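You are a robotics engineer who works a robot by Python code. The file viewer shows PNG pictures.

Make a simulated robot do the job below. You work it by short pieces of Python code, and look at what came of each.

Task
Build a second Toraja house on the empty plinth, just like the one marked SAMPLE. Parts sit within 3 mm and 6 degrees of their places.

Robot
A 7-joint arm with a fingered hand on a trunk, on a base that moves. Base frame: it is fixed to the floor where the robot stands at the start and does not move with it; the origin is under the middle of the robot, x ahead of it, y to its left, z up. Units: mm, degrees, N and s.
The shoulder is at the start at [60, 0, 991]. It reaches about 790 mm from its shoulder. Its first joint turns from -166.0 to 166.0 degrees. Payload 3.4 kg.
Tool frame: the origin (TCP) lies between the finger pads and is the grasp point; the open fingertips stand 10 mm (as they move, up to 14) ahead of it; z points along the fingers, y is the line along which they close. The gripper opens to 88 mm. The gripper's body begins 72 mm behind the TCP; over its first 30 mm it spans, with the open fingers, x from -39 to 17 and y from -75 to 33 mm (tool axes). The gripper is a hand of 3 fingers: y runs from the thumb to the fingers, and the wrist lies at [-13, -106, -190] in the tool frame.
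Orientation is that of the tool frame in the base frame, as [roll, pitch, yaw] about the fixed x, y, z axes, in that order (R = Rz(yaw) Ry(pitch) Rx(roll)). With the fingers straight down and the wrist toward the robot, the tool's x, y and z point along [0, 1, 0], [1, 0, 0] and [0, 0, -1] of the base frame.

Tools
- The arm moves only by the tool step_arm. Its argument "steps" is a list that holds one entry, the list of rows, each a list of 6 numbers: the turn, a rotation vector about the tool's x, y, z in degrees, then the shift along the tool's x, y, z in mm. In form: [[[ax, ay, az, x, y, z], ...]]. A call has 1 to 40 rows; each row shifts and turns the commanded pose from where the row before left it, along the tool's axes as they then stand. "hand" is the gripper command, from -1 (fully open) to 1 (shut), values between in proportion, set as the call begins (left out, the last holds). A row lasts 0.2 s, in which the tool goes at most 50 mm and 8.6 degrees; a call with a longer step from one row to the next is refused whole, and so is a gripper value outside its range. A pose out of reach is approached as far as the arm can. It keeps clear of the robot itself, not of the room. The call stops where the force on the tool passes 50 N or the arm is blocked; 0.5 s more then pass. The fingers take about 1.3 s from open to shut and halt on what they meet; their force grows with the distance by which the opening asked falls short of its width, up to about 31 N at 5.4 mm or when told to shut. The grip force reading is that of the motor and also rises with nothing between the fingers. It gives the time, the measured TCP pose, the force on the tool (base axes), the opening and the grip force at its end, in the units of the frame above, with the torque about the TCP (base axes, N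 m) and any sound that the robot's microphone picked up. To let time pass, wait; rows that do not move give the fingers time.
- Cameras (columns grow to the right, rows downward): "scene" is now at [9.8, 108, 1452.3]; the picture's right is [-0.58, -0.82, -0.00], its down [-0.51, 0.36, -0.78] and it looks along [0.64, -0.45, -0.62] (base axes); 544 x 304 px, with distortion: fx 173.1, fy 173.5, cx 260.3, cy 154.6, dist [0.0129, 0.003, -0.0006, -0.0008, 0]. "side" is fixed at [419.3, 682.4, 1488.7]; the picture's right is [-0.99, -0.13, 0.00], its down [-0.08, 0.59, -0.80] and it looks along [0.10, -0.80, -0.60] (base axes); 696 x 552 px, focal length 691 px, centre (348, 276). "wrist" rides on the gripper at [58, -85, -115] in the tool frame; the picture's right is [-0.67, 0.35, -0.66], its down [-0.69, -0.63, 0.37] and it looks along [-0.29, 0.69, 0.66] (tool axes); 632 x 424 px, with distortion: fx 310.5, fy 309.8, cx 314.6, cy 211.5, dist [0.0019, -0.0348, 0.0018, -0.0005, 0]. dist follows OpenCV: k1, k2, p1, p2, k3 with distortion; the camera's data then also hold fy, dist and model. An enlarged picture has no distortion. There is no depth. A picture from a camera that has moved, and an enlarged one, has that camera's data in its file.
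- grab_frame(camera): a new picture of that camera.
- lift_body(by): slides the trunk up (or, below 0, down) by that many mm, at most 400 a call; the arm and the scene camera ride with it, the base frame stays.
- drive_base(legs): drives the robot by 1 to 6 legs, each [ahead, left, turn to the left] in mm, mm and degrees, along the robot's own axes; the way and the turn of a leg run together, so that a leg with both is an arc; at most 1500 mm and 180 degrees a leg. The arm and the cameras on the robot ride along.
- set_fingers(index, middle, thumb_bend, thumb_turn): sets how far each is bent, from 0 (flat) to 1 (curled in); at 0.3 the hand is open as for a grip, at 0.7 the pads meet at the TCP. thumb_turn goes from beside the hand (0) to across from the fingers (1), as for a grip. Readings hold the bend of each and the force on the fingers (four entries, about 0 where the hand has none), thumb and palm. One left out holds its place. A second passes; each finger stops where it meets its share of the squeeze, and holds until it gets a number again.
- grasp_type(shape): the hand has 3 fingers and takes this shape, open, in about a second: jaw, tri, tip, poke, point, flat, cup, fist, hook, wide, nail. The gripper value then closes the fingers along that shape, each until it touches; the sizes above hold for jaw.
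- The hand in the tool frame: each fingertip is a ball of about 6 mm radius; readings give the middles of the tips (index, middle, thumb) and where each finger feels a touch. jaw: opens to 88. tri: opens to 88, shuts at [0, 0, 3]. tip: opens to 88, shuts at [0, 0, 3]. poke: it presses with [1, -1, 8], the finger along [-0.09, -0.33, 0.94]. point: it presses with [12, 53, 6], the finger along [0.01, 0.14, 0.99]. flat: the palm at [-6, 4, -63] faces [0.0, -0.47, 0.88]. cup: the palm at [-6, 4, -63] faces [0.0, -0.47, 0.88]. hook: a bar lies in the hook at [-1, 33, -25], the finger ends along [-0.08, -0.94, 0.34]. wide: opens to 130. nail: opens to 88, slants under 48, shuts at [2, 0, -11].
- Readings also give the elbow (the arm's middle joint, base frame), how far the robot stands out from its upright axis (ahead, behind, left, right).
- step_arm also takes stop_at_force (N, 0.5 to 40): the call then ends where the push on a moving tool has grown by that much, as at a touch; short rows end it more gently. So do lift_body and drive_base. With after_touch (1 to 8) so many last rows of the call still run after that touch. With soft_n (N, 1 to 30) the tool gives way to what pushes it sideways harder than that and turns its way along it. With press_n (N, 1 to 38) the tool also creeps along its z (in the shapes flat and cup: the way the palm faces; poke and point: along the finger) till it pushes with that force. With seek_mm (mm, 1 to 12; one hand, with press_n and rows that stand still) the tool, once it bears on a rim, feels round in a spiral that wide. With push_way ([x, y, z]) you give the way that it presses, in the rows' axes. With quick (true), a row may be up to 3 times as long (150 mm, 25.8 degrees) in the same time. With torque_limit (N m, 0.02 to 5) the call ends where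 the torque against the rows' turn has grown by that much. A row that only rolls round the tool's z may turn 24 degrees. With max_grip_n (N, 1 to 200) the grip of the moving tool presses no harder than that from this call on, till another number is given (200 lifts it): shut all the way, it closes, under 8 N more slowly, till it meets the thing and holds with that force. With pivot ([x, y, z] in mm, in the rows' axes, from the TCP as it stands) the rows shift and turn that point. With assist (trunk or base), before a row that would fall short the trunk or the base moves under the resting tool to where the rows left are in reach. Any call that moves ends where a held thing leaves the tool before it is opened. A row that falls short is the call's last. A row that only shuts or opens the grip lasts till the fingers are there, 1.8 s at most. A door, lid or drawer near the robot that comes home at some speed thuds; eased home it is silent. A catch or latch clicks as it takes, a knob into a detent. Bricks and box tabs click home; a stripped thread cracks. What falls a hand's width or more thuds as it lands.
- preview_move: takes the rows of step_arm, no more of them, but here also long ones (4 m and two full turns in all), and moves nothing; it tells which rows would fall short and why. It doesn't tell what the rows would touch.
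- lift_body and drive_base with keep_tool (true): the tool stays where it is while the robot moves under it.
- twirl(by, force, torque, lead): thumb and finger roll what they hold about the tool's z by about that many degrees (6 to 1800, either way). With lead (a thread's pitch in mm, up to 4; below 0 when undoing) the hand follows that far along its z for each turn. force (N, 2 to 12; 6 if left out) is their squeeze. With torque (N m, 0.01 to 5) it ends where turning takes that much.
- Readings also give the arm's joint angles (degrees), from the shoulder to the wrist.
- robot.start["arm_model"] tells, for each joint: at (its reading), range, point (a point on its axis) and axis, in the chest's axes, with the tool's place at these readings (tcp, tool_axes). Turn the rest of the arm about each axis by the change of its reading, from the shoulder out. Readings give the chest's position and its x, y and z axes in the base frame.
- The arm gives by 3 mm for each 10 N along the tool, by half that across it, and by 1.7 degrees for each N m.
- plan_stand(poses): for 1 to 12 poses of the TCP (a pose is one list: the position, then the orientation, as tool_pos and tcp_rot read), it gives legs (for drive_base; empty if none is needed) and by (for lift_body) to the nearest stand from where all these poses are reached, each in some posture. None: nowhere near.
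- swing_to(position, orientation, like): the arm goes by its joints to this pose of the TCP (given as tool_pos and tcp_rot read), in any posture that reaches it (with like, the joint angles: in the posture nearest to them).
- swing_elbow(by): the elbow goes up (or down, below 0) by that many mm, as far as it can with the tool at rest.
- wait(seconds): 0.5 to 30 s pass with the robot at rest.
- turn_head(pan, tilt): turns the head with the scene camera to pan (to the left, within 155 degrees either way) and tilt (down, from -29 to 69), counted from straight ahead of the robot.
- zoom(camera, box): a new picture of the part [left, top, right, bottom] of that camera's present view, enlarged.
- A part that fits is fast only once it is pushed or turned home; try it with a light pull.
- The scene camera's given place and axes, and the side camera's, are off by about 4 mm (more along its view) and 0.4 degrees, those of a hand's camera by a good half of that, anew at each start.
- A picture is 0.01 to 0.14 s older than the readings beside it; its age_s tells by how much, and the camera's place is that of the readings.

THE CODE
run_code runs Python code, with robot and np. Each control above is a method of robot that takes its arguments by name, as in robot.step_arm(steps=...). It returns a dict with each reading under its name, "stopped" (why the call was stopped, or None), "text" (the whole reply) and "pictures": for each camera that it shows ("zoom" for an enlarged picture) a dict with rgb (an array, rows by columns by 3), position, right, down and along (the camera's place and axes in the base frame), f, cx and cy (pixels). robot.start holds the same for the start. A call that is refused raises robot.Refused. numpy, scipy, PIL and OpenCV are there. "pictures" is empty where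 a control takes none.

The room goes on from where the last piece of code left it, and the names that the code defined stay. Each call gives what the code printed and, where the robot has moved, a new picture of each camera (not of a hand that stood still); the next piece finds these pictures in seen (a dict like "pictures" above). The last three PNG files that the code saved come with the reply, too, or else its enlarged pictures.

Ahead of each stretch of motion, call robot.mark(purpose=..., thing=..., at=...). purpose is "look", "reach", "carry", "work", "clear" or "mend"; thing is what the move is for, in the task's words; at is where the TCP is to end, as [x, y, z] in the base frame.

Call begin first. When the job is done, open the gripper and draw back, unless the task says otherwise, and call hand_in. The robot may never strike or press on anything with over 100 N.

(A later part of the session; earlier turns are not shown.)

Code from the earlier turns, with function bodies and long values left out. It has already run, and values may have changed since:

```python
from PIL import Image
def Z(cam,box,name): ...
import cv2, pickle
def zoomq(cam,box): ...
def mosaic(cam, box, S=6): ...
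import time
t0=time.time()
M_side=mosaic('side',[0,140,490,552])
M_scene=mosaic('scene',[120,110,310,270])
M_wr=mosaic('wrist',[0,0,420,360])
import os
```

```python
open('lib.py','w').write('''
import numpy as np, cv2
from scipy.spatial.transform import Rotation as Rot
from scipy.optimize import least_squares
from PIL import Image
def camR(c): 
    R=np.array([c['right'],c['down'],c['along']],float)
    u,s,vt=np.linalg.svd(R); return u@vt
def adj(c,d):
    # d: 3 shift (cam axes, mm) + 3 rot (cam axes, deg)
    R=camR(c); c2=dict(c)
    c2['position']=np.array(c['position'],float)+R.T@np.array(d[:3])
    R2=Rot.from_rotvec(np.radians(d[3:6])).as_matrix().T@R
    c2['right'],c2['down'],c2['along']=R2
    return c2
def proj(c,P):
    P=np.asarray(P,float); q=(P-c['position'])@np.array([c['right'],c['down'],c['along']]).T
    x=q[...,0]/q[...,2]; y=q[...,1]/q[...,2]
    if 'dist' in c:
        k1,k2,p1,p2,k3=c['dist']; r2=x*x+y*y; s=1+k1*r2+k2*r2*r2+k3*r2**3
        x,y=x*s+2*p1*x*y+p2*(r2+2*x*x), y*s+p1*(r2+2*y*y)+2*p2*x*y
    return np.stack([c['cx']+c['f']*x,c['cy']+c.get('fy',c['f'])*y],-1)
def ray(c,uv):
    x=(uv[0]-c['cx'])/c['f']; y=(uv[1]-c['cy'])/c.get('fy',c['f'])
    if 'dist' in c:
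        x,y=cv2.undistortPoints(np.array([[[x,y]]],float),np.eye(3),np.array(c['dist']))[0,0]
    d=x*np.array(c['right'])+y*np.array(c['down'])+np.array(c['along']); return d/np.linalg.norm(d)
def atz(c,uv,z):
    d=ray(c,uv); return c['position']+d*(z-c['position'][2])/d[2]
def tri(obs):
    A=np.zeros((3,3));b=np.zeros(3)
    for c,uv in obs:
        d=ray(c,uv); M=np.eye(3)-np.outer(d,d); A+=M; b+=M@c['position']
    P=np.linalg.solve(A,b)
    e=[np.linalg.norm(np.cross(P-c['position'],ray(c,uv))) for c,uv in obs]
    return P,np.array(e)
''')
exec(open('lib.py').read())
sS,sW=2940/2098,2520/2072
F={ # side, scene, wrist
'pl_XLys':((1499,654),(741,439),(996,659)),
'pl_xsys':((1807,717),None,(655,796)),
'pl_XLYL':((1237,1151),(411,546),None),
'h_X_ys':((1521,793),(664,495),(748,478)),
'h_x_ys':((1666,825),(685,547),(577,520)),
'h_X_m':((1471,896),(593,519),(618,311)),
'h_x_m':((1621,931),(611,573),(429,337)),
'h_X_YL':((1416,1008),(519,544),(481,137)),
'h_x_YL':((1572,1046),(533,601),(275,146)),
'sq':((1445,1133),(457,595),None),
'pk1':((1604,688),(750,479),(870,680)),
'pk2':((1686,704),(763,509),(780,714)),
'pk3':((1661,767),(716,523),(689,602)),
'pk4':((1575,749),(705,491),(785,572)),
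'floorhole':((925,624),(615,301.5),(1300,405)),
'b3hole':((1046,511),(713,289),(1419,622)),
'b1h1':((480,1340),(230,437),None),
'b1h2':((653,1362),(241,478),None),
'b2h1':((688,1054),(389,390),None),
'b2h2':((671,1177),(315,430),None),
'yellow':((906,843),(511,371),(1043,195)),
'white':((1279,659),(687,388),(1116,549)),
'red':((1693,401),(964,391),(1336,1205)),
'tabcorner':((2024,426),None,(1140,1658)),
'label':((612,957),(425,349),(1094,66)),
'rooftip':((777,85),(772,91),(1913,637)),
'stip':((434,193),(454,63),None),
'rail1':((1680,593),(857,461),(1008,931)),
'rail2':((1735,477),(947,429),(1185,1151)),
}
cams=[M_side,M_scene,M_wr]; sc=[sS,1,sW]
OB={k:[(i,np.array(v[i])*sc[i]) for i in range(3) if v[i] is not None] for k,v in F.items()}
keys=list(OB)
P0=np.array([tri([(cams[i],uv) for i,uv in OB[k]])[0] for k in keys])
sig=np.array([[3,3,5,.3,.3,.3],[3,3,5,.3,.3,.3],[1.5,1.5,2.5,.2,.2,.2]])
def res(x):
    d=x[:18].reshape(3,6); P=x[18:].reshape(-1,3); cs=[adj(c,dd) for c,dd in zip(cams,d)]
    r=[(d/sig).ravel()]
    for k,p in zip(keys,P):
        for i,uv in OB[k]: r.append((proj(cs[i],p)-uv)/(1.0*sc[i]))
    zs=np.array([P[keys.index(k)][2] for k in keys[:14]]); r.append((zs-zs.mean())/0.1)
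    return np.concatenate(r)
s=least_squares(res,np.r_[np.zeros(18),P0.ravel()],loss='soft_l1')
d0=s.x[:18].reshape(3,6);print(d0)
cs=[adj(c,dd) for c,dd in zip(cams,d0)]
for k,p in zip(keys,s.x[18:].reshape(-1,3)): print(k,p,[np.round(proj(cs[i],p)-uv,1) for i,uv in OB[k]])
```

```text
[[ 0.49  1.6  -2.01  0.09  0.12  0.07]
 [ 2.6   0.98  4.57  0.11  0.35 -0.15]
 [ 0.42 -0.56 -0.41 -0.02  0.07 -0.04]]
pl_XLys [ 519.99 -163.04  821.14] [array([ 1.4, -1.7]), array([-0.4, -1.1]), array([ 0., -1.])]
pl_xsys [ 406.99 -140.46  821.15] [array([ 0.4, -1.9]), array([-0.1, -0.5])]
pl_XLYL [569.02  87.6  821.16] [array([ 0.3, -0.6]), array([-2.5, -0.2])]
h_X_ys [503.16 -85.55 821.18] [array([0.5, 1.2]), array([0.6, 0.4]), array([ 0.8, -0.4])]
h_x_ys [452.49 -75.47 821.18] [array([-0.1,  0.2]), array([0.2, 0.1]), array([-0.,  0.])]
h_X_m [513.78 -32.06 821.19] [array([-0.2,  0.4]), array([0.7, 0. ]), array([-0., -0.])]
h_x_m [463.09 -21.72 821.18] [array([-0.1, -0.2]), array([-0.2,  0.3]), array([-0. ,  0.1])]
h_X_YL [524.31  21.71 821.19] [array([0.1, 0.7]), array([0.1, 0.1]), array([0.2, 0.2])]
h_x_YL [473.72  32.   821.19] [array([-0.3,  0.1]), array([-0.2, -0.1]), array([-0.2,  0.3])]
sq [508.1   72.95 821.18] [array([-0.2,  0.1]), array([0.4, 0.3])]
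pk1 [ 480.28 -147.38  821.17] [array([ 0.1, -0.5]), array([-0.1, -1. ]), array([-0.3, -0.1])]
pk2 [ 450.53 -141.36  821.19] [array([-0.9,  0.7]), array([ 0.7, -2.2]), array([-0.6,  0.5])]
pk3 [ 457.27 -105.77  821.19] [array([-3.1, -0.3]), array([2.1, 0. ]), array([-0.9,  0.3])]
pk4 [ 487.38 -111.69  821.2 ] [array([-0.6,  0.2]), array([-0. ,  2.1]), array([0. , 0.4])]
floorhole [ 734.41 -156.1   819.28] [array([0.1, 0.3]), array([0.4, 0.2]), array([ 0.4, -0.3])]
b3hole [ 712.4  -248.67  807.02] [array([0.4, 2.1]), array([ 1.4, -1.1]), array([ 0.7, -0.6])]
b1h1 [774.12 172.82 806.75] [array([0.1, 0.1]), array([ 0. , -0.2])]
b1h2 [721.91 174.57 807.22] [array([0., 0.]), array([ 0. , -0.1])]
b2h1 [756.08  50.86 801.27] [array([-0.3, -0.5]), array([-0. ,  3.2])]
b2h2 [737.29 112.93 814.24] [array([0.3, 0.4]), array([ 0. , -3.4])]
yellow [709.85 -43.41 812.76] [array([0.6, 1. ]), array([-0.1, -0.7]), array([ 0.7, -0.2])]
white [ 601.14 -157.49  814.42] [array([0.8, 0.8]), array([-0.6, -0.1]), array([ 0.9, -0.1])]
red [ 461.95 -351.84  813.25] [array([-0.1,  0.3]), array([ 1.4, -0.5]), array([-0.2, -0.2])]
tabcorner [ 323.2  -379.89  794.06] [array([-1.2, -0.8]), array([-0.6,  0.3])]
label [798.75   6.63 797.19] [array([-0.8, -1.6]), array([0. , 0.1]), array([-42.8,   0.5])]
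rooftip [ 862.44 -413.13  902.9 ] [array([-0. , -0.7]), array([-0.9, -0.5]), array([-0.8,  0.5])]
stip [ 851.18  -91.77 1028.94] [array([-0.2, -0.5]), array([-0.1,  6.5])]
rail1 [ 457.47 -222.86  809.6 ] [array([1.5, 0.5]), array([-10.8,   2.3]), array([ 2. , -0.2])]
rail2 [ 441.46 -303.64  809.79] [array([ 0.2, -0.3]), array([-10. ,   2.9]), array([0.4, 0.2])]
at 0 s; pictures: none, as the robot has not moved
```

```python
open('lib.py','a').write('''
def ortho(c,O,U,V,ur,vr,ppm=8):
    us=np.arange(ur[0],ur[1],1/ppm); vs=np.arange(vr[1],vr[0],-1/ppm)
    P=np.asarray(O,float)+us[None,:,None]*np.asarray(U,float)+vs[:,None,None]*np.asarray(V,float)
    uv=proj(c,P).astype(np.float32)
    return cv2.remap(c['rgb'],uv[...,0],uv[...,1],cv2.INTER_CUBIC)
def gam(im,g=0.6): return (255*(im/255.)**g).astype(np.uint8)
def ticks(im,ur,vr,ppm,step=10,grid=False):
    im=im.copy()
    for u in np.arange(np.ceil(ur[0]/step)*step,ur[1],step):
        x=int(round((u-ur[0])*ppm)); cv2.line(im,(x,0),(x,8),(0,255,255),1); cv2.putText(im,'%g'%u,(x-8,20),0,0.35,(0,255,255),1)
        for v in np.arange(np.ceil(vr[0]/step)*step,vr[1],step):
            y=int(round((vr[1]-v)*ppm)); cv2.drawMarker(im,(x,y),(0,255,255),0,3,1)
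    for v in np.arange(np.ceil(vr[0]/step)*step,vr[1],step):
        y=int(round((vr[1]-v)*ppm)); cv2.line(im,(0,y),(8,y),(0,255,255),1); cv2.putText(im,'%g'%v,(10,y+4),0,0.35,(0,255,255),1)
    return im
def crop(c,P,half,size=400,g=0.7):
    # sub-camera centred on 3D point P, half-width in mm
    P=np.asarray(P,float); uv=proj(c,P); dep=(P-c['position'])@c['along']; s=size/(2*half*c['f']/dep)
    M=np.array([[s,0,size/2-s*uv[0]],[0,s,size/2-s*uv[1]]])
    c2=dict(c); c2['rgb']=gam(cv2.warpAffine(c['rgb'],M,(size,size),flags=cv2.INTER_CUBIC),g)
    c2['f']=c['f']*s; c2['cx']=c['cx']*s+M[0,2]; c2['cy']=c['cy']*s+M[1,2]
    if 'fy' in c: c2['fy']=c['fy']*s
    return c2
def save(im,n): Image.fromarray(im).save(n+'.png')
''')
exec(open('lib.py').read())
PT=dict(zip(keys,s.x[18:].reshape(-1,3)))
hs=np.array([PT[k] for k in keys[3:9]]); O=hs.mean(0)
U=(hs[4]+hs[5]-hs[0]-hs[1]); U[2]=0; U/=np.linalg.norm(U); V=np.array([U[1],-U[0],0]); EZ=np.array([0,0,1.])
print(O,U,V,np.degrees(np.arctan2(V[1],V[0])))
def loc(P): return np.array([(P-O)@U,(P-O)@V,P[2]])
for k in keys: print(k,loc(PT[k]))
# floor rectified at its top
a=[ticks(gam(ortho(c,[734.4,-156.1,819.3],V,U,(-85,85),(-55,55),5)),(-85,85),(-55,55),5) for c in (cs[0],cs[2])]
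save(np.vstack(a),'z1')
```

```text
[488.42 -26.85 821.19] [0.19 0.98 0.  ] [ 0.98 -0.19  0.  ] -11.165136963467909
pl_XLys [-127.51   57.34  821.14]
pl_xsys [-127.23  -57.89  821.15]
pl_XLYL [127.88  56.91 821.16]
h_X_ys [-54.74  25.82 821.18]
h_x_ys [-54.66 -25.84 821.18]
h_X_m [ -0.2   25.89 821.19]
h_x_m [  0.12 -25.84 821.18]
h_X_YL [ 54.59  25.8  821.19]
h_x_YL [ 54.89 -25.82 821.19]
sq [101.72  -0.02 821.18]
pk1 [-119.83   15.35  821.17]
pk2 [-119.68  -15.01  821.19]
pk3 [-83.46 -15.28 821.19]
pk4 [-83.44  15.4  821.2 ]
floorhole [-79.17 266.36 819.28]
b3hole [-174.26  262.69  807.02]
b1h1 [251.21 241.62 806.75]
b1h2 [242.82 190.07 807.22]
b2h1 [128.07 247.54 801.27]
b2h2 [185.32 217.09 814.24]
yellow [ 26.62 220.44 812.76]
white [-106.35  135.88  814.42]
red [-323.97   36.96  813.25]
tabcorner [-378.36  -93.73  794.06]
label [ 92.94 297.97 797.19]
rooftip [-306.54  441.74  902.9 ]
stip [   6.55  368.46 1028.94]
rail1 [-198.3     7.59  809.6 ]
rail2 [-280.65    7.52  809.79]
at 0 s; pictures: z1.png
```

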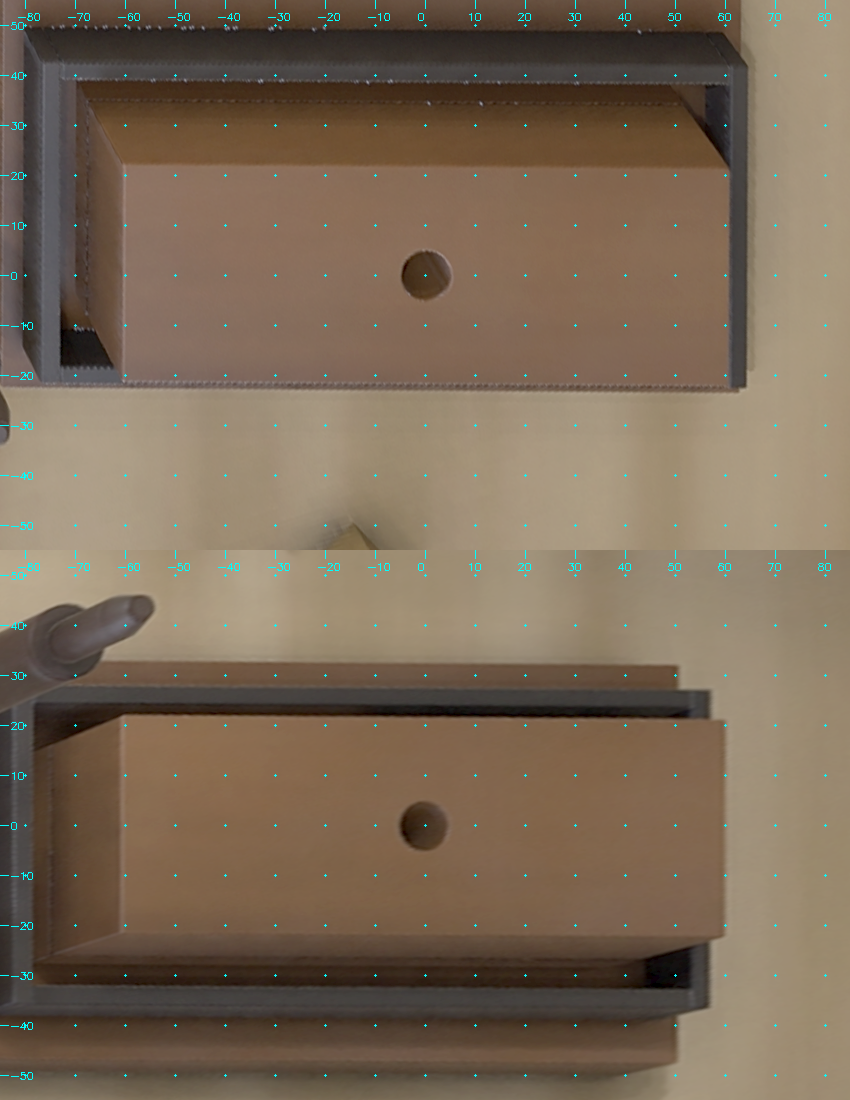

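```python
def T(name,a=None,b=None,c=None):
    obs=[(cs[i],np.array(v)*sc[i]) for i,v in enumerate((a,b,c)) if v is not None]
    P,e=tri(obs); print(name,P,loc(P),e); PT[name]=P; return P
T('p4tip',(1172,619),(620,347),(1135,332))
T('p5tip',(1257,463),(731,310),(1333,579))
T('p6tip',(1628,356),(908,353),(1357,998))
T('p1tip',(843,1432),(149,538))
T('p2tip',(822,1128),(293,441))
T('p3tip',(907,1005),(366,420))
T('poletop',(1309,227),(786,229),(1567,585))
T('plbot',(1601,1293),(440,698))
T('plbot2',(1802,760),(794,562),(636,836))
T('LW1a',(1327,686),(650,406),(1005,424))
T('LW1b',(1176,937),(479,458),(718,42))
T('SW1a',(1060,871),(491,408),(885,91))
T('SW1b',(1001,956),(435,424))
T('LW2a',(1127,1018),(428,472))
T('LW2b',(926,1345),(232,529))
T('SW2a',(1134,1367),(253,585))
T('SW2b',(1065,1494),(180,607))
T('circle',(1311,763),(634,432),(940,421))
T('circle2',(1199,957),(506,471),(730,145))
T('fl_c1',(1066,766),(594,376))
T('fl_c2',(1160,633),(683,355),(1220,545))
T('fl_c3',(697,686),(557,279),(1326,320))
T('rim1',(1141,630),(672,347),(1230,526))
T('rim2',(716,655),(565,274),(1342,327))
T('st1',(1333,1357),(274,640))
T('st2',(1441,1339),(303,667))
T('roofb1',(886,372),(752,207),(1644,690))
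T('roofb2',(1184,430),(801,285),(1492,800))
T('rooft2',(1385,189),(881,232),(1662,872))
T('rooft3',(1372,206),(866,234),(1640,833))
T('rail1e',(1889,632),(899,540),(784,1095))
T('rail2e',(1934,512),(996,504),(990,1340))
T('s_circ1',(200,874),(262,250))
T('s_circ4',(407,674),(387,222))
T('s_plc',(661,747),(501,293),(1241,182))
T('s_roofb',(479,585),(406,200))
T('s_roofb2',(192,871),(229,245))
T('s_fl',(501,689),(425,240))
T('s_fl2',(207,1004),(246,285))
T('s_horn',(185,1100),(213,308))
T('s_st',None,(444,226),(1335,17))
```

```text
p4tip [ 629.52 -115.76  862.08] [-59.91 155.64 862.08] [0.09 0.52 0.6 ]
p5tip [ 617.96 -214.74  861.81] [-159.25  163.46  861.81] [0.2  0.4  0.48]
p6tip [ 486.69 -306.07  862.47] [-274.27   52.36  862.47] [0.28 0.3  0.09]
p1tip [641.61 230.71 861.43] [282.35 100.42 861.43] [0.18 0.18]
p2tip [678.87 129.36 860.58] [190.13 156.59 860.58] [0.29 0.29]
p3tip [668.61  78.7  860.99] [138.45 156.34 860.99] [0.14 0.14]
poletop [ 604.62 -265.15  936.25] [-211.29  160.14  936.25] [0.73 0.54 1.2 ]
plbot [456.92 108.05 797.2 ] [126.24 -57.02 797.2 ] [0.04 0.04]
plbot2 [ 407.9  -140.88  800.22] [-127.47  -56.92  800.22] [0.35 1.08 0.8 ]
LW1a [ 575.42 -112.98  840.28] [-67.66 102.03 840.28] [0.52 0.34 0.3 ]
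LW1b [601.43  18.67 840.41] [ 66.54 102.05 840.41] [0.36 0.37 0.35]
SW1a [645.94  -7.92 840.18] [ 49.07 150.88 840.18] [1.05 1.09 0.61]
SW1b [653.5   35.16 842.04] [ 92.8  149.95 842.04] [0.44 0.44]
LW2a [608.91  55.6  841.03] [104.22 102.25 841.03] [0.73 0.73]
LW2b [635.09 185.98 842.97] [237.2  102.68 842.97] [0.74 0.74]
SW2a [578.27 184.43 841.21] [224.67  47.23 841.21] [1.24 1.24]
SW2b [586.85 227.31 842.35] [268.41  47.35 842.35] [1.28 1.28]
circle [578.33 -96.39 818.21] [-50.81 101.67 818.21] [0.31 0.65 0.46]
circle2 [598.54   3.23 817.53] [ 50.83 102.21 817.53] [0.42 0.28 0.23]
fl_c1 [ 669.55 -101.86  803.8 ] [-38.52 192.22 803.8 ] [0.99 0.99]
fl_c2 [ 649.97 -177.74  806.63] [-116.75  187.71  806.63] [0.96 2.62 1.89]
fl_c3 [ 816.82 -131.04  802.71] [-38.63 342.36 802.71] [1.03 0.77 0.42]
rim1 [ 657.54 -173.72  811.1 ] [-111.34  194.36  811.1 ] [0.72 0.38 1.04]
rim2 [ 810.49 -138.59  810.77] [-47.27 337.61 810.77] [0.34 0.82 0.59]
st1 [523.12 180.89 847.32] [210.52  -6.18 847.32] [0.47 0.47]
st2 [494.95 170.39 845.46] [194.77 -31.79 845.46] [1.07 1.07]
roofb1 [ 807.6  -347.44  806.12] [-252.72  375.21  806.12] [2.54 2.57 1.59]
roofb2 [ 671.28 -319.86  803.58] [-252.06  236.14  803.58] [0.79 1.93 1.31]
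rooft2 [ 590.79 -356.69  901.7 ] [-303.78  164.3   901.7 ] [0.35 0.98 0.78]
rooft3 [ 594.1  -342.11  902.88] [-288.84  164.72  902.88] [0.92 1.11 0.44]
rail1e [ 377.04 -213.57  805.14] [-204.76  -73.12  805.14] [0.99 0.33 1.08]
rail2e [ 360.43 -294.56  805.68] [-287.43  -73.74  805.68] [0.97 1.3  1.26]
s_circ1 [869.25  96.29 906.82] [194.54 349.78 906.82] [0.13 0.13]
s_circ4 [849.87  -2.77 905.73] [ 93.61 349.95 905.73] [0.59 0.59]
s_plc [805.93 -73.02 821.56] [ 16.18 320.44 821.56] [0.17 0.53 0.64]
s_roofb [828.12 -19.5  932.73] [ 72.99 331.85 932.73] [2.53 2.53]
s_roofb2 [855.28 117.44 929.32] [212.59 331.97 929.32] [0.47 0.47]
s_fl [833.21 -25.81 884.47] [ 67.78 338.07 884.47] [1.9 1.9]
s_fl2 [864.38 118.97 879.54] [215.85 340.6  879.54] [1.9 1.9]
s_horn [858.61 148.58 871.84] [243.78 329.21 871.84] [2.22 2.22]
s_st [866.3  -51.43 871.76] [ 49.06 375.49 871.76] [0.08 0.08]
at 0 s; pictures: none, as the robot has not moved
```

```python
def W(u,v,z): return O*[1,1,0]+u*U+v*V+z*EZ
A0=np.degrees(np.arctan2(V[1],V[0]))
def Rpsi(psi): return Rot.from_euler('xyz',[180,0,psi+90],degrees=True).as_matrix()
def pose(P,R): return [float(x) for x in np.r_[P,Rot.from_matrix(R).as_euler('xyz',degrees=True)]]
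a=zoomq('scene',[60,190,330,304]); save(gam(a['rgb']),'z1')
a=zoomq('side',[350,260,696,552]); save(gam(a['rgb']),'z2')
tests={'roof':[pose(W(-297,303,860),Rpsi(A0-90))],
'floor':[pose(W(-79,266,812),Rpsi(A0-90))],
'floor+':[pose(W(-79,266,812),Rpsi(A0+90))],
'b1':[pose(W(247,216,802),Rpsi(A0+90))],
'posts':[pose(W(282,100,845),Rpsi(A0+20)),pose(W(-274,52,845),Rpsi(A0-20)),pose(W(0,-26,855),Rpsi(A0))]}
for k,v in tests.items():
    r=robot.plan_stand(poses=v); print(k,r['text'])
```

```text
roof legs: None
by: None
floor legs: None
by: None
floor+ legs: None
by: None
b1 legs: None
by: None
posts legs: [[75.0, 75.0, 0.0]]
by: 0.0
at 0 s; pictures: scene, wrist, side, z1.png, z2.png
```

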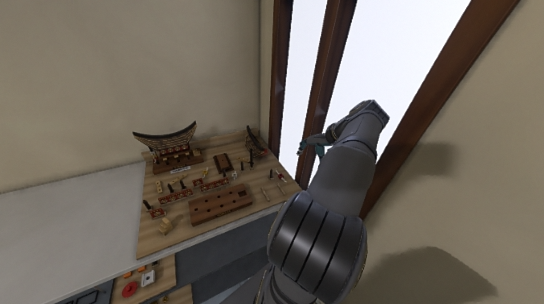

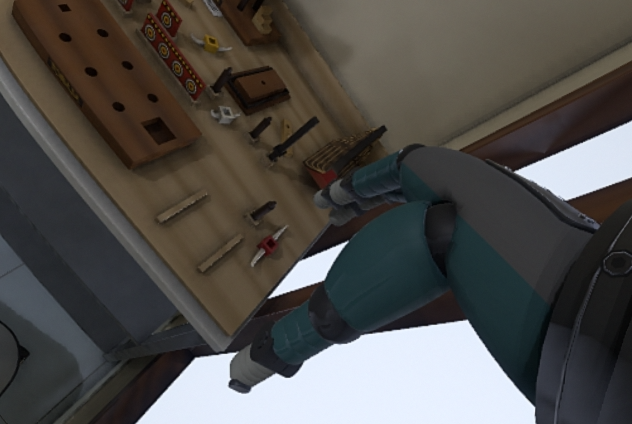

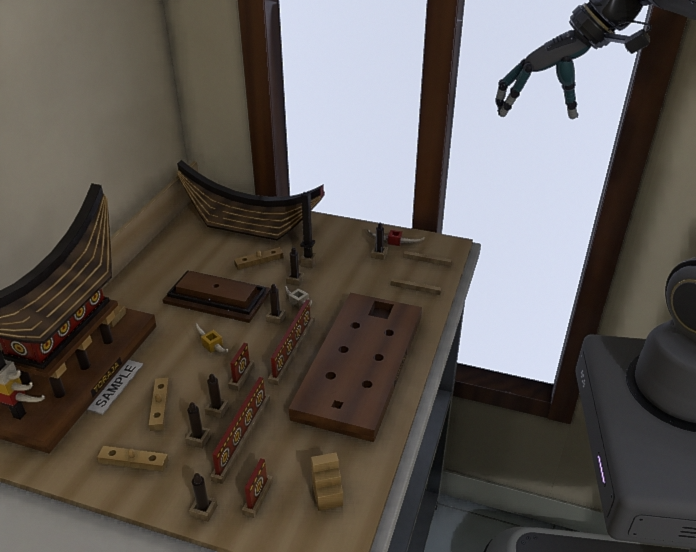

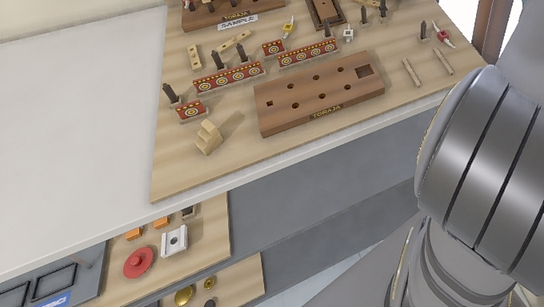

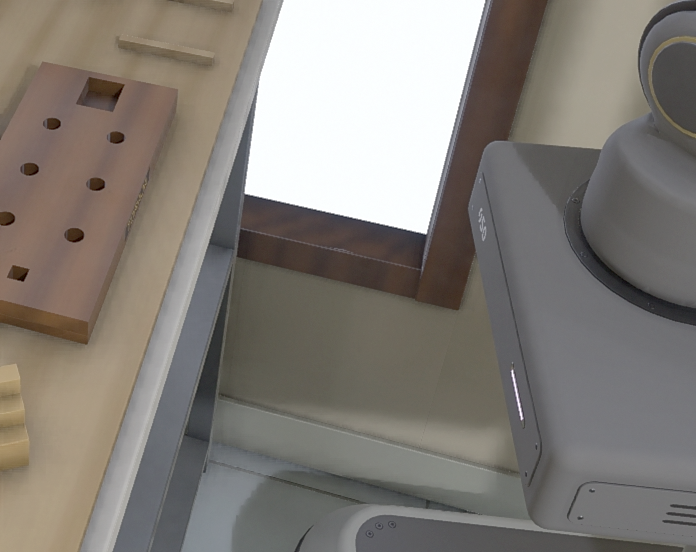

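```python
AM=robot.start['arm_model']
jp=np.array(AM['point']); ja=np.array(AM['axis']); ja/=np.linalg.norm(ja,axis=1)[:,None]; q0=np.array(AM['at']); qr=np.array(AM['range'])
tcp0=np.array(AM['tcp']); Rt0=np.array(AM['tool_axes']).T
def fk(q,full=False):
    R=np.eye(3); t=np.zeros(3); pts=[]; axs=[]
    for i in range(7):
        pts.append(R@jp[i]+t); axs.append(R@ja[i])
        Ri=Rot.from_rotvec(ja[i]*np.radians(q[i]-q0[i])).as_matrix()
        t=R@(jp[i]-Ri@jp[i])+t; R=R@Ri
    if full: return R@tcp0+t,R@Rt0,np.array(pts),np.array(axs)
    return R@tcp0+t,R@Rt0
p,R,pts,axs=fk(np.zeros(7),True); print(pts,axs,p,R)
print('tool frame of J6,J7',(jp[5]-tcp0)@Rt0,(jp[6]-tcp0)@Rt0,ja[6]@Rt0)
side0=adj(robot.start['pictures']['side'],d0[0]); scene0=adj(robot.start['pictures']['scene'],d0[1]); wr0=adj(robot.start['pictures']['wrist'],d0[2])
for z in (760,780,800): print(z,atz(side0,(587,337),z),atz(side0,(609,492),z))
for z in (200,250,300,350): print(z,atz(side0,(520,528),z),atz(side0,(500,548),z))
print('white edge',loc(tri([(cs[0],np.array((2058,450))*sS),(cs[2],np.array((1065,1735))*sW)])[0]))
for uv in ((1620,1760),(1900,900),(2050,480)): print(loc(atz(cs[0],np.array(uv)*sS+[0,0],787)))
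for uv in ((1655,1760),(1935,900),(2058,480)): print(loc(atz(cs[0],np.array(uv)*sS+[0,0],780)))
# probe how near the planner lets the base come
for v in (200,230,260,290,320,350,380):
    r=robot.plan_stand(poses=[pose(W(-50,v,812),Rpsi(A0))]); print(v,r['text'].replace('\n',' '))
```

```text
[[  60.6    -0.1  -153.2 ]
 [  60.82   -0.11    0.3 ]
 [  60.84   -0.11   78.44]
 [  95.2    -0.15  260.69]
 [  61.08   -0.17  360.2 ]
 [  61.19   -0.2   571.31]
 [  61.24   -0.24  641.37]] [[-0.  0. -1.]
 [ 0.  1.  0.]
 [ 0. -0.  1.]
 [ 0.  1.  0.]
 [ 0. -0.  1.]
 [ 0.  1.  0.]
 [ 0. -0.  1.]] [ 90.96  12.4  786.65] [[ 0.  -0.8  0.6]
 [ 1.  -0.  -0. ]
 [ 0.   0.6  0.8]]
tool frame of J6,J7 [ -12.66 -105.93 -189.83] [ -12.67  -63.79 -133.86] [-0.   0.6  0.8]
760 [ 144.8  -173.57  760.  ] [161.52 119.42 760.  ]
780 [ 152.31 -150.01  780.  ] [168.57 134.94 780.  ]
800 [ 159.82 -126.44  800.  ] [175.62 150.46 800.  ]
200 [ 164.92 -200.49  200.  ] [ 208.9  -148.73  200.  ]
250 [ 174.76 -166.14  250.  ] [ 217.03 -116.39  250.  ]
300 [ 184.6  -131.78  300.  ] [225.16 -84.04 300.  ]
350 [194.44 -97.43 350.  ] [233.29 -51.7  350.  ]
white edge [-381.51 -112.32  781.12]
[ 263.27 -103.06  787.  ]
[ -80.16 -104.24  787.  ]
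[-351.86 -110.41  787.  ]
[ 256.2  -110.72  780.  ]
[ -91.64 -114.87  780.  ]
[-363.25 -112.64  780.  ]
200 legs: [[75.0, 0.0, 0.0]] by: 0.0
230 legs: [[75.0, 0.0, 0.0]] by: 0.0
260 legs: [[75.0, 0.0, 0.0]] by: 0.0
290 legs: [[75.0, 0.0, 0.0]] by: 0.0
320 legs: None by: None
350 legs: None by: None
380 legs: None by: None
at 0 s; pictures: scene, wrist, side
```

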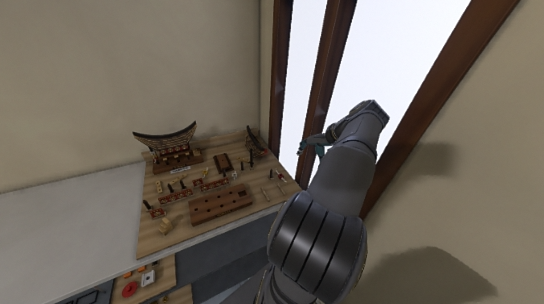

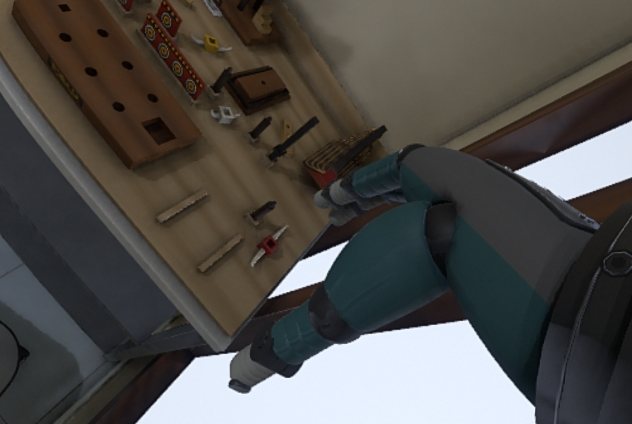

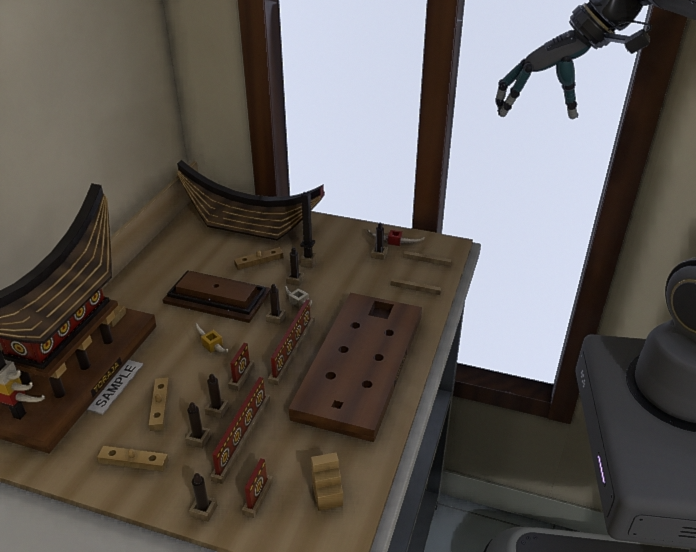

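```python
robot.mark(purpose='look',thing='room between the base and the table',at=[264.6,-283.9,1082.6])
r=robot.turn_head(pan=0,tilt=58); print(r['text'])
a=zoomq('scene',[110,90,400,304]); save(gam(a['rgb']),'z1'); zA=a
a=zoomq('side',[470,480,620,552]); save(gam(a['rgb']),'z2'); zB=a
```

```text
t: 1.4
tool_pos: [264.6, -284.2, 1082.5]
tcp_rot: [179.9, 0.1, 90.0]
force: [-0.5, 0.0, -0.8]
ft_torque: [0.0, 0.0, 0.0]
finger_gap: 87.4
finger_force: 0.0
shape: jaw
bend: [0.3, 0.3, 0.3, 0.97]
finger forces: [0.1, 0.1, 0.0, 0.0, 0.0, 0.0]
fingertips: [[5.3, 49.3, 2.1], [-8.6, 50.1, 3.3], [-0.2, -49.9, 0.7]]
joint angles: [55.0, -7.8, -14.8, 100.3, 33.7, 75.6, -75.1]
elbow: [51.1, -4.2, 1252.8]
trunk travel left (down, up): [-464.0, 126.0]
robot x, y, heading: [2.8, -0.3, 0.1]
stands out: [328.0, 245.0, 237.0, 338.0]
chest position: [-0.3, 1.2, 990.7]
chest axes: [[1.0, 0.0, 0.0008], [0.0, 1.0, -0.0002], [-0.0008, 0.0002, 1.0]]
head pan, tilt: [0.0, 58.0]
at 1 s; pictures: scene, wrist, side, z1.png, z2.png
```

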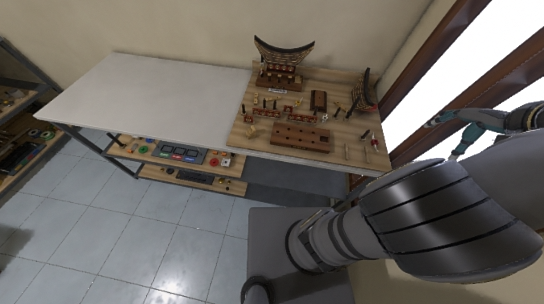

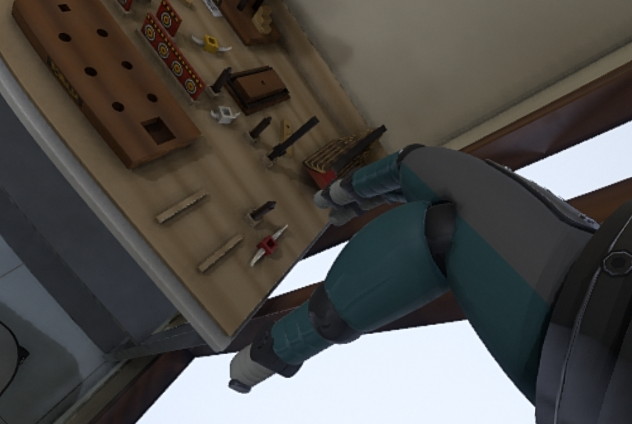

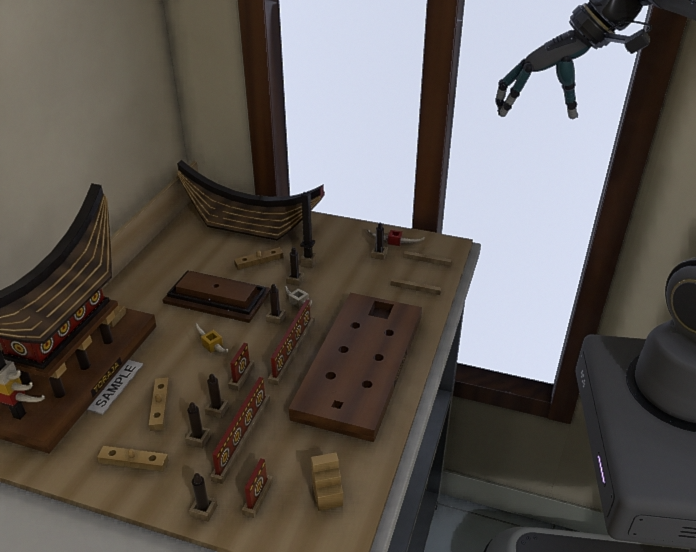

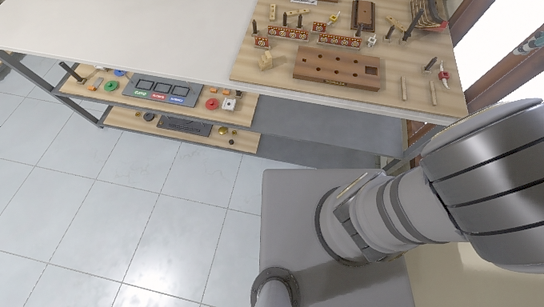

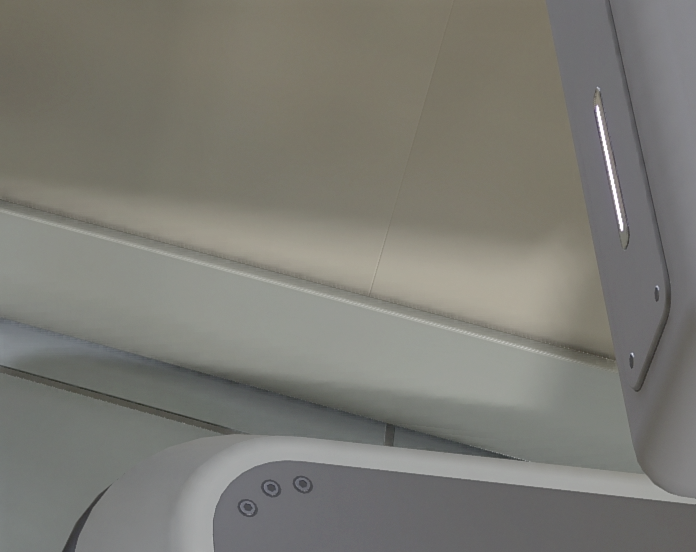

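```python
open('lib2.py','w').write('''
from scipy.ndimage import map_coordinates, gaussian_filter1d
def seg(a,b,n,m=0.08):
    a=np.array(a,float);b=np.array(b,float);t=np.linspace(m,1-m,n)[:,None]
    return a+(b-a)*t,np.tile((b-a)/(np.linalg.norm(b-a)+1e-9),(n,1))
def box_e(lo,hi,n=8,bottom=True,vert=True,top=True):
    (x0,y0,z0),(x1,y1,z1)=lo,hi; E=[]; c=[(x0,y0),(x1,y0),(x1,y1),(x0,y1)]
    for i in range(4):
        a,b=c[i],c[(i+1)%4]
        if top: E.append(seg((*a,z1),(*b,z1),n))
        if bottom: E.append(seg((*a,z0),(*b,z0),n))
        if vert: E.append(seg((*a,z0),(*a,z1),max(2,n//2),0.2))
    return E
def rect_e(x0,y0,x1,y1,z,n=6): return box_e((x0,y0,z),(x1,y1,z),n,False,False)
def circ_e(x,y,z,r,n=20):
    t=np.arange(n)*2*np.pi/n
    return [(np.c_[x+r*np.cos(t),y+r*np.sin(t),z+0*t],np.c_[-np.sin(t),np.cos(t),0*t])]
def cyl_e(x,y,z0,z1,r,C,n=10):
    d=np.array([C[0]-x,C[1]-y]); L=np.linalg.norm(d); a=np.arctan2(d[1],d[0]); b=np.arccos(min(1,r/L))
    return [seg((x+r*np.cos(t),y+r*np.sin(t),z0),(x+r*np.cos(t),y+r*np.sin(t),z1),n,0.03) for t in (a+b,a-b)]
def hidden(P,C,solids):
    h=np.zeros(len(P),bool); D=C-P
    for s in solids:
        if s[0]=='b':
            lo=np.array(s[1])+0.15; hi=np.array(s[2])-0.15
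            with np.errstate(all='ignore'):
                t0=(lo-P)/D; t1=(hi-P)/D
            tn=np.minimum(t0,t1).max(1); tf=np.maximum(t0,t1).min(1)
            h|=(tn<tf)&(tf>0)&(tn<1)
        else:
            _,x,y,z0,z1,r=s; r=r-0.15
            px=P[:,0]-x; py=P[:,1]-y; a=D[:,0]**2+D[:,1]**2; b=px*D[:,0]+py*D[:,1]; c=px*px+py*py-r*r; dis=b*b-a*c
            sq=np.sqrt(np.maximum(dis,0)); ta=(-b-sq)/a; tb=(-b+sq)/a
            with np.errstate(all='ignore'):
                u0=(z0+.15-P[:,2])/D[:,2]; u1=(z1-.15-P[:,2])/D[:,2]
            tn=np.maximum(ta,np.minimum(u0,u1)); tf=np.minimum(tb,np.maximum(u0,u1))
            h|=(dis>0)&(tn<tf)&(tf>0)&(tn<1)
    return h
def partRT(p):
    R=Rot.from_euler('xyz',[p.get('rx',0),p.get('ry',0),p.get('yaw',0)],degrees=True).as_matrix()
    t=np.array([p['x'],p['y'],p['z']])
    if 'R0' in p: return p['R0']@R, p['R0']@t+p['t0']
    return R,t
def samples(model,p,c,vis=False):
    R,t=partRT(p); C=R.T@(c['position']-t)
    E,S=model(p,C); P=np.vstack([e[0] for e in E]); Tn=np.vstack([e[1] for e in E])
    if vis: return P@R.T+t,Tn@R.T,~hidden(P,C,S)
    return P@R.T+t
def find_edges(c,P,Tn,rng_mm,thr=1.5):
    uv=proj(c,P); tv=proj(c,P+0.1*Tn)-uv; tv/=np.linalg.norm(tv,axis=1)[:,None]+1e-12; nv=np.c_[-tv[:,1],tv[:,0]]
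    ppm=c['f']/np.median((P-c['position'])@c['along']); k=max(2.0,rng_mm*ppm)
    s=np.arange(-k-3,k+3.01,0.5); a=np.linspace(-1,1,5)*max(1.5,0.35*ppm)
    G=uv[:,None,None,:]+s[None,:,None,None]*nv[:,None,None,:]+a[None,None,:,None]*tv[:,None,None,:]
    H,Wd=c['rgb'].shape[:2]; ok=(G[...,0].min((1,2))>1)&(G[...,0].max((1,2))<Wd-2)&(G[...,1].min((1,2))>1)&(G[...,1].max((1,2))<H-2)&((P-c['position'])@c['along']>0)
    g=G.reshape(len(P),-1,2).astype(np.float32)
    I=cv2.remap(c['rgb'],g[...,0],g[...,1],cv2.INTER_LINEAR).astype(float).reshape(len(P),len(s),5,3).mean(2)
    ok&=I.max(2).min(1)>0
    I=16*np.sqrt(I+4)
    D=np.linalg.norm(gaussian_filter1d(I,2.0,axis=1,order=1),axis=2)*2
    w=np.exp(-0.5*(s/(k*1.0))**2)*(np.abs(s)<=k)
    pk=(D>=np.roll(D,1,1))&(D>=np.roll(D,-1,1))
    i=np.clip((D*w*pk).argmax(1),1,len(s)-2); n=np.arange(len(P))
    a_,b_,c_=D[n,i-1],D[n,i],D[n,i+1]; den=a_-2*b_+c_
    off=s[i]+0.5*np.where(den<0,0.5*(a_-c_)/np.minimum(den,-1e-9),0)
    ok&=(b_>thr)&(np.abs(s[i])<=k)
    return uv+off[:,None]*nv,nv,ok,ppm
def fit(model,p,free,cams,rngs=(2,1,0.6),prior={},verbose=True,mask=None):
    p=dict(p); pin=dict(p)
    for rg in rngs:
        ms=[]
        for c in cams:
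            P,Tn,v=samples(model,p,c,True); m,nv,ok,ppm=find_edges(c,P,Tn,rg); ok&=v
            if mask: ok&=mask(c,P)
            ms.append((m,nv,ok,ppm))
        def rs(x):
            q=dict(p); q.update(zip(free,x)); r=[]
            for c,(m,nv,ok,ppm) in zip(cams,ms): r.append((((proj(c,samples(model,q,c))-m)*nv).sum(1)/max(ppm,3))[ok]/0.12)
            r.append([(q[k]-pin[k])/prior.get(k,20) for k in free])
            return np.concatenate(r)
        s=least_squares(rs,[p[k] for k in free],loss='cauchy',f_scale=max(1.0,rg*1.5)); p.update(zip(free,map(float,s.x)))
    if verbose:
        r=s.fun[:-len(free)]*0.12
        try: sd=np.sqrt(np.diag(np.linalg.inv(s.jac.T@s.jac)))
        except Exception: sd=np.zeros(len(free))
        print(' '.join('%s=%.2f(%.2f)'%(k,p[k],e) for k,e in zip(free,sd)),'| n',len(r),'med %.2f in %.2f'%(np.median(abs(r)),np.mean(abs(r)<0.3)))
    return p
def overlay(model,p,c,half,size=400,dz=0,g=0.7):
    R,t=partRT(p); c2=crop(c,t+R[:,2]*dz,half,size,g); P,Tn,v=samples(model,p,c2,True); im=c2['rgb'].copy()
    for q in proj(c2,P[v]): cv2.circle(im,(int(q[0]*16),int(q[1]*16)),16,(0,255,0),-1,cv2.LINE_AA,4)
    return im
# part frames: plinth x along v, y along u
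def m_plinth(p,C):
    E=box_e((-p['w']/2,-p['l']/2,-p['h']),(p['w']/2,p['l']/2,0),14,bottom=False)
    for i in (-1,0,1):
        for j in (-1,1): E+=circ_e(j*p['hv'],i*p['hu'],0,p['hr'])
    E+=rect_e(-p['sq']/2,p['su']-p['sq']/2,p['sq']/2,p['su']+p['sq']/2,0,4)
    E+=rect_e(-p['pw']/2,p['pu']-p['pl']/2,p['pw']/2,p['pu']+p['pl']/2,0,8)
    return E,[('b',(-p['w']/2,-p['l']/2,-p['h']),(p['w']/2,p['l']/2,0))]
def m_post(p,C):
    r,L,rp=p['r'],p['L'],p['rp']
    E=cyl_e(0,0,-p.get('vis',36),-1,r,C,16)+circ_e(0,0,0,r,24)+cyl_e(0,0,1,6,rp,C,5)
    if p.get('bot'): E+=circ_e(0,0,-L,r,24)
    return E,[('c',0,0,-L,0,r),('c',0,0,0,10,rp)]
def m_beam(p,C):
    lo,hi=(-p['l']/2,-p['w']/2,-p['h']),(p['l']/2,p['w']/2,0)
    return box_e(lo,hi,10)+circ_e(p['hv'],0,0,p['hr'])+circ_e(-p['hv'],0,0,p['hr']),[('b',lo,hi),('c',0,0,0,10,4)]
def m_block(p,C):
    lo,hi=(-p['l']/2,-p['w']/2,-p['h']),(p['l']/2,p['w']/2,0)
    E=box_e(lo,hi,p.get('n',8),bottom=p.get('bot',True))
    if 'sq' in p: E+=rect_e(-p['sq']/2,-p['sq']/2,p['sq']/2,p['sq']/2,0,5)
    return E,[('b',lo,hi)]
def m_floor(p,C):
    core=((-p['l']/2,-p['w']/2,-16),(p['l']/2,p['w']/2,0))
    rim=((-p['rl']/2,-p['rw']/2,-p['pz']),(p['rl']/2,p['rw']/2,-p['rz']))
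    pl=((-p['pl']/2,-p['pw']/2,-p['h']),(p['pl']/2,p['pw']/2,-p['pz']))
    t=p['rt']
    E=box_e(*core,14,bottom=False,vert=False)+box_e(*rim,14)+box_e(*pl,14)+circ_e(0,0,0,p['hr'])+rect_e(-p['rl']/2+t,-p['rw']/2+t,p['rl']/2-t,p['rw']/2-t,-p['rz'],14)
    return E,[('b',*core),('b',*rim),('b',*pl)]
''')
exec(open('lib2.py').read())
hi=[cs[0],cs[2]]
PL=dict(x=O[0],y=O[1],z=O[2],yaw=A0,w=115,l=255,h=26,hv=25.85,hu=54.7,hr=7.3,sq=13,su=101.7,pw=30.5,pl=36.3,pu=-101.6)
PL=fit(m_plinth,PL,['x','y','z','yaw','w','l','hv','hu','hr','sq','su','pw','pl','pu'],cs)
FL=dict(x=734.4,y=-156.1,z=819.3,yaw=A0,l=121,w=43.5,rl=143,rw=65,rz=8,pz=16,pl=155,pw=78,h=24,hr=5,rt=4)
FL=fit(m_floor,FL,['x','y','z','yaw','l','w','rl','rw','rz','pz','pl','pw','h','hr','rt'],cs,(3,2,1,0.6))
save(np.hstack([overlay(m_floor,FL,c,90,600) for c in hi]),'z1')
```

```text
x=488.51(0.01) y=-26.82(0.01) z=821.21(0.02) yaw=-11.21(0.01) w=115.47(0.04) l=254.98(0.06) hv=25.86(0.02) hu=54.75(0.02) hr=7.22(0.01) sq=12.50(0.07) su=101.61(0.06) pw=30.75(0.06) pl=36.72(0.05) pu=-101.55(0.03) | n 685 med 0.05 in 0.98
x=734.52(0.02) y=-156.17(0.02) z=819.18(0.03) yaw=-11.50(0.02) l=121.55(0.07) w=43.66(0.05) rl=143.04(0.05) rw=64.72(0.05) rz=8.98(0.03) pz=15.89(0.04) pl=151.44(0.08) pw=83.41(0.06) h=23.23(0.07) hr=4.83(0.04) rt=3.58(0.03) | n 879 med 0.11 in 0.85
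at 1 s; pictures: z1.png
```

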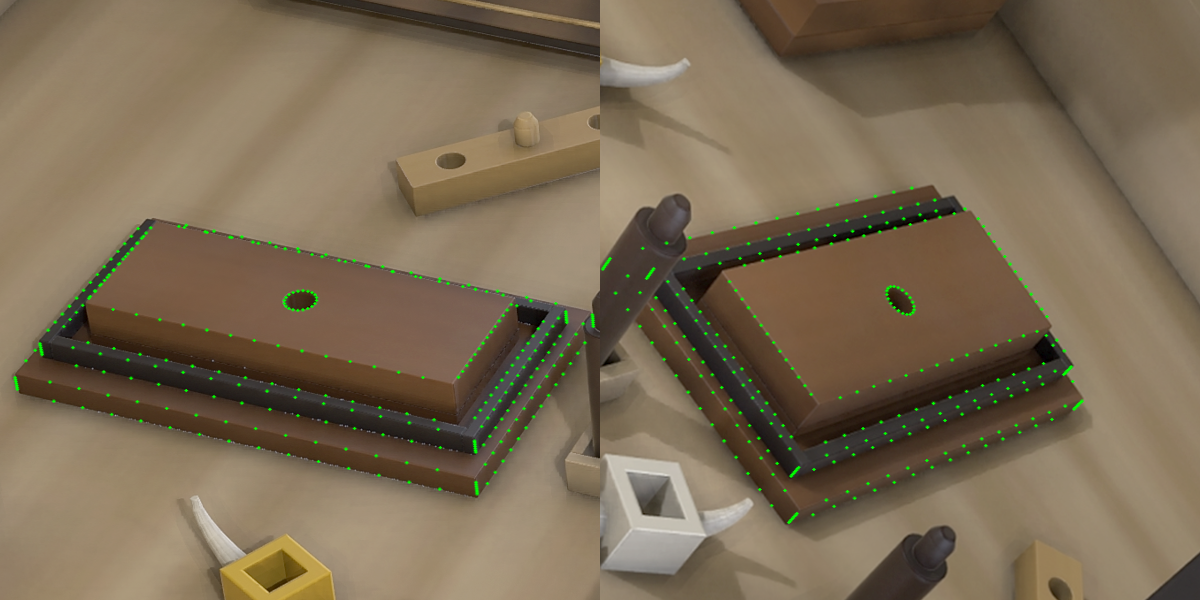

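```python
O=np.array([PL['x'],PL['y'],PL['z']]); A0=PL['yaw']; V=np.array([np.cos(np.radians(A0)),np.sin(np.radians(A0)),0]); U=np.array([-V[1],V[0],0])
posts={}
for i in range(1,7):
    t=PT['p%dtip'%i]; p=dict(x=t[0],y=t[1],z=851,r=6.6,rp=3.8,L=56)
    posts[i]=fit(m_post,p,['x','y','z','r','rp'],cs if i>3 else cs[:2],(3,2,1,0.6),prior=dict(z=3))
    print('  ',loc(np.array([posts[i][k] for k in 'xyz'])))
beams={}
for n,(a,b) in {1:((480,1340),(653,1362)),2:((688,1054),(671,1177)),3:((1046,511),(1169,480))}.items():
    a=atz(cs[0],np.array(a)*sS,807); b=atz(cs[0],np.array(b)*sS,807); m=(a+b)/2
    p=dict(x=m[0],y=m[1],z=807,yaw=np.degrees(np.arctan2(*(a-b)[1::-1])),l=82,w=17,h=12,hv=25.86,hr=5)
    beams[n]=fit(m_beam,p,['x','y','z','yaw','l','w','h','hr'],cs if n==3 else cs[:2],(2,1,0.6),prior=dict(z=1))
    print('  ',loc(np.array([beams[n][k] for k in 'xyz'])),beams[n]['yaw']-A0)
walls={}
for n,l in (('LW1',134.5),('LW2',134.5),('SW1',43.5),('SW2',43.5)):
    m=(PT[n+'a']+PT[n+'b'])/2+V*3
    p=dict(x=m[0],y=m[1],z=840.5,yaw=A0+90,l=l,w=6,h=35,bot=False,n=14)
    walls[n]=fit(m_block,p,['x','y','z','yaw','l','w'],cs if n[2]=='1' else cs[:2],(2,1,0.6),prior=dict(z=1))
    print('  ',n,loc(np.array([walls[n][k] for k in 'xyz'])))
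save(np.vstack([np.hstack([overlay(m_post,posts[i],cs[0],45,300,-20) for i in (1,3,4,6)]),np.hstack([overlay(m_beam,beams[i],cs[0],45,300) for i in (1,2,3)]+[overlay(m_post,posts[6],cs[2],45,300,-20)]),np.hstack([overlay(m_block,walls[i],cs[0],60,300,-20) for i in walls])]),'z1')
```

```text
x=641.89(0.03) y=230.85(0.04) z=850.74(0.16) r=6.68(0.02) rp=6.52(0.08) | n 106 med 0.06 in 0.82
   [282.58 100.36 850.74]
x=678.78(0.03) y=130.21(0.04) z=851.18(0.11) r=6.74(0.02) rp=4.02(0.05) | n 119 med 0.05 in 0.96
   [191.02 156.1  851.18]
x=668.69(0.04) y=79.50(0.07) z=851.22(0.10) r=6.77(0.02) rp=3.69(0.07) | n 120 med 0.07 in 0.89
   [139.33 156.07 851.22]
x=630.05(0.02) y=-115.97(0.02) z=851.15(0.06) r=6.80(0.02) rp=3.83(0.05) | n 180 med 0.08 in 0.79
   [-59.93 156.17 851.15]
x=618.61(0.04) y=-215.18(0.03) z=851.14(0.06) r=6.79(0.02) rp=3.75(0.04) | n 182 med 0.13 in 0.82
   [-159.47  164.23  851.14]
x=486.76(0.03) y=-306.65(0.03) z=851.02(0.09) r=6.80(0.02) rp=4.02(0.04) | n 181 med 0.13 in 0.78
   [-274.83   52.68  851.02]
x=747.96(0.04) y=173.71(0.05) z=806.95(0.07) yaw=-1.68(0.05) l=83.44(0.06) w=17.84(0.06) h=11.22(0.08) hr=4.59(0.03) | n 229 med 0.06 in 0.91
   [247.15 215.51 806.95] 9.526855025821025
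x=746.75(0.04) y=81.81(0.06) z=807.15(0.08) yaw=-75.92(0.05) l=83.46(0.08) w=17.72(0.05) h=11.21(0.08) hr=4.57(0.03) | n 223 med 0.06 in 0.95
   [156.77 232.19 807.15] -64.70945687971235
x=690.43(0.03) y=-262.64(0.04) z=807.30(0.03) yaw=32.50(0.07) l=83.59(0.05) w=18.04(0.09) h=11.32(0.07) hr=4.53(0.03) | n 317 med 0.08 in 0.87
   [-192.06  243.91  807.3 ] 43.708404939694034
x=590.88(0.02) y=-47.28(0.03) z=840.72(0.03) yaw=78.87(0.03) l=133.56(0.06) w=5.80(0.04) | n 223 med 0.10 in 0.76
   LW1 [ -0.17 104.39 840.72]
x=624.17(0.03) y=120.80(0.05) z=840.55(0.06) yaw=79.02(0.03) l=133.88(0.06) w=5.82(0.06) | n 154 med 0.06 in 0.81
   LW2 [171.18 104.37 840.55]
x=651.67(0.03) y=13.87(0.03) z=840.67(0.04) yaw=79.35(0.10) l=43.32(0.07) w=5.81(0.05) | n 201 med 0.08 in 0.90
   SW1 [ 71.63 152.13 840.67]
x=584.20(0.03) y=205.85(0.05) z=840.71(0.10) yaw=79.09(0.10) l=42.94(0.09) w=5.61(0.05) | n 151 med 0.07 in 0.75
   SW2 [246.84  48.63 840.71]
at 1 s; pictures: z1.png
```

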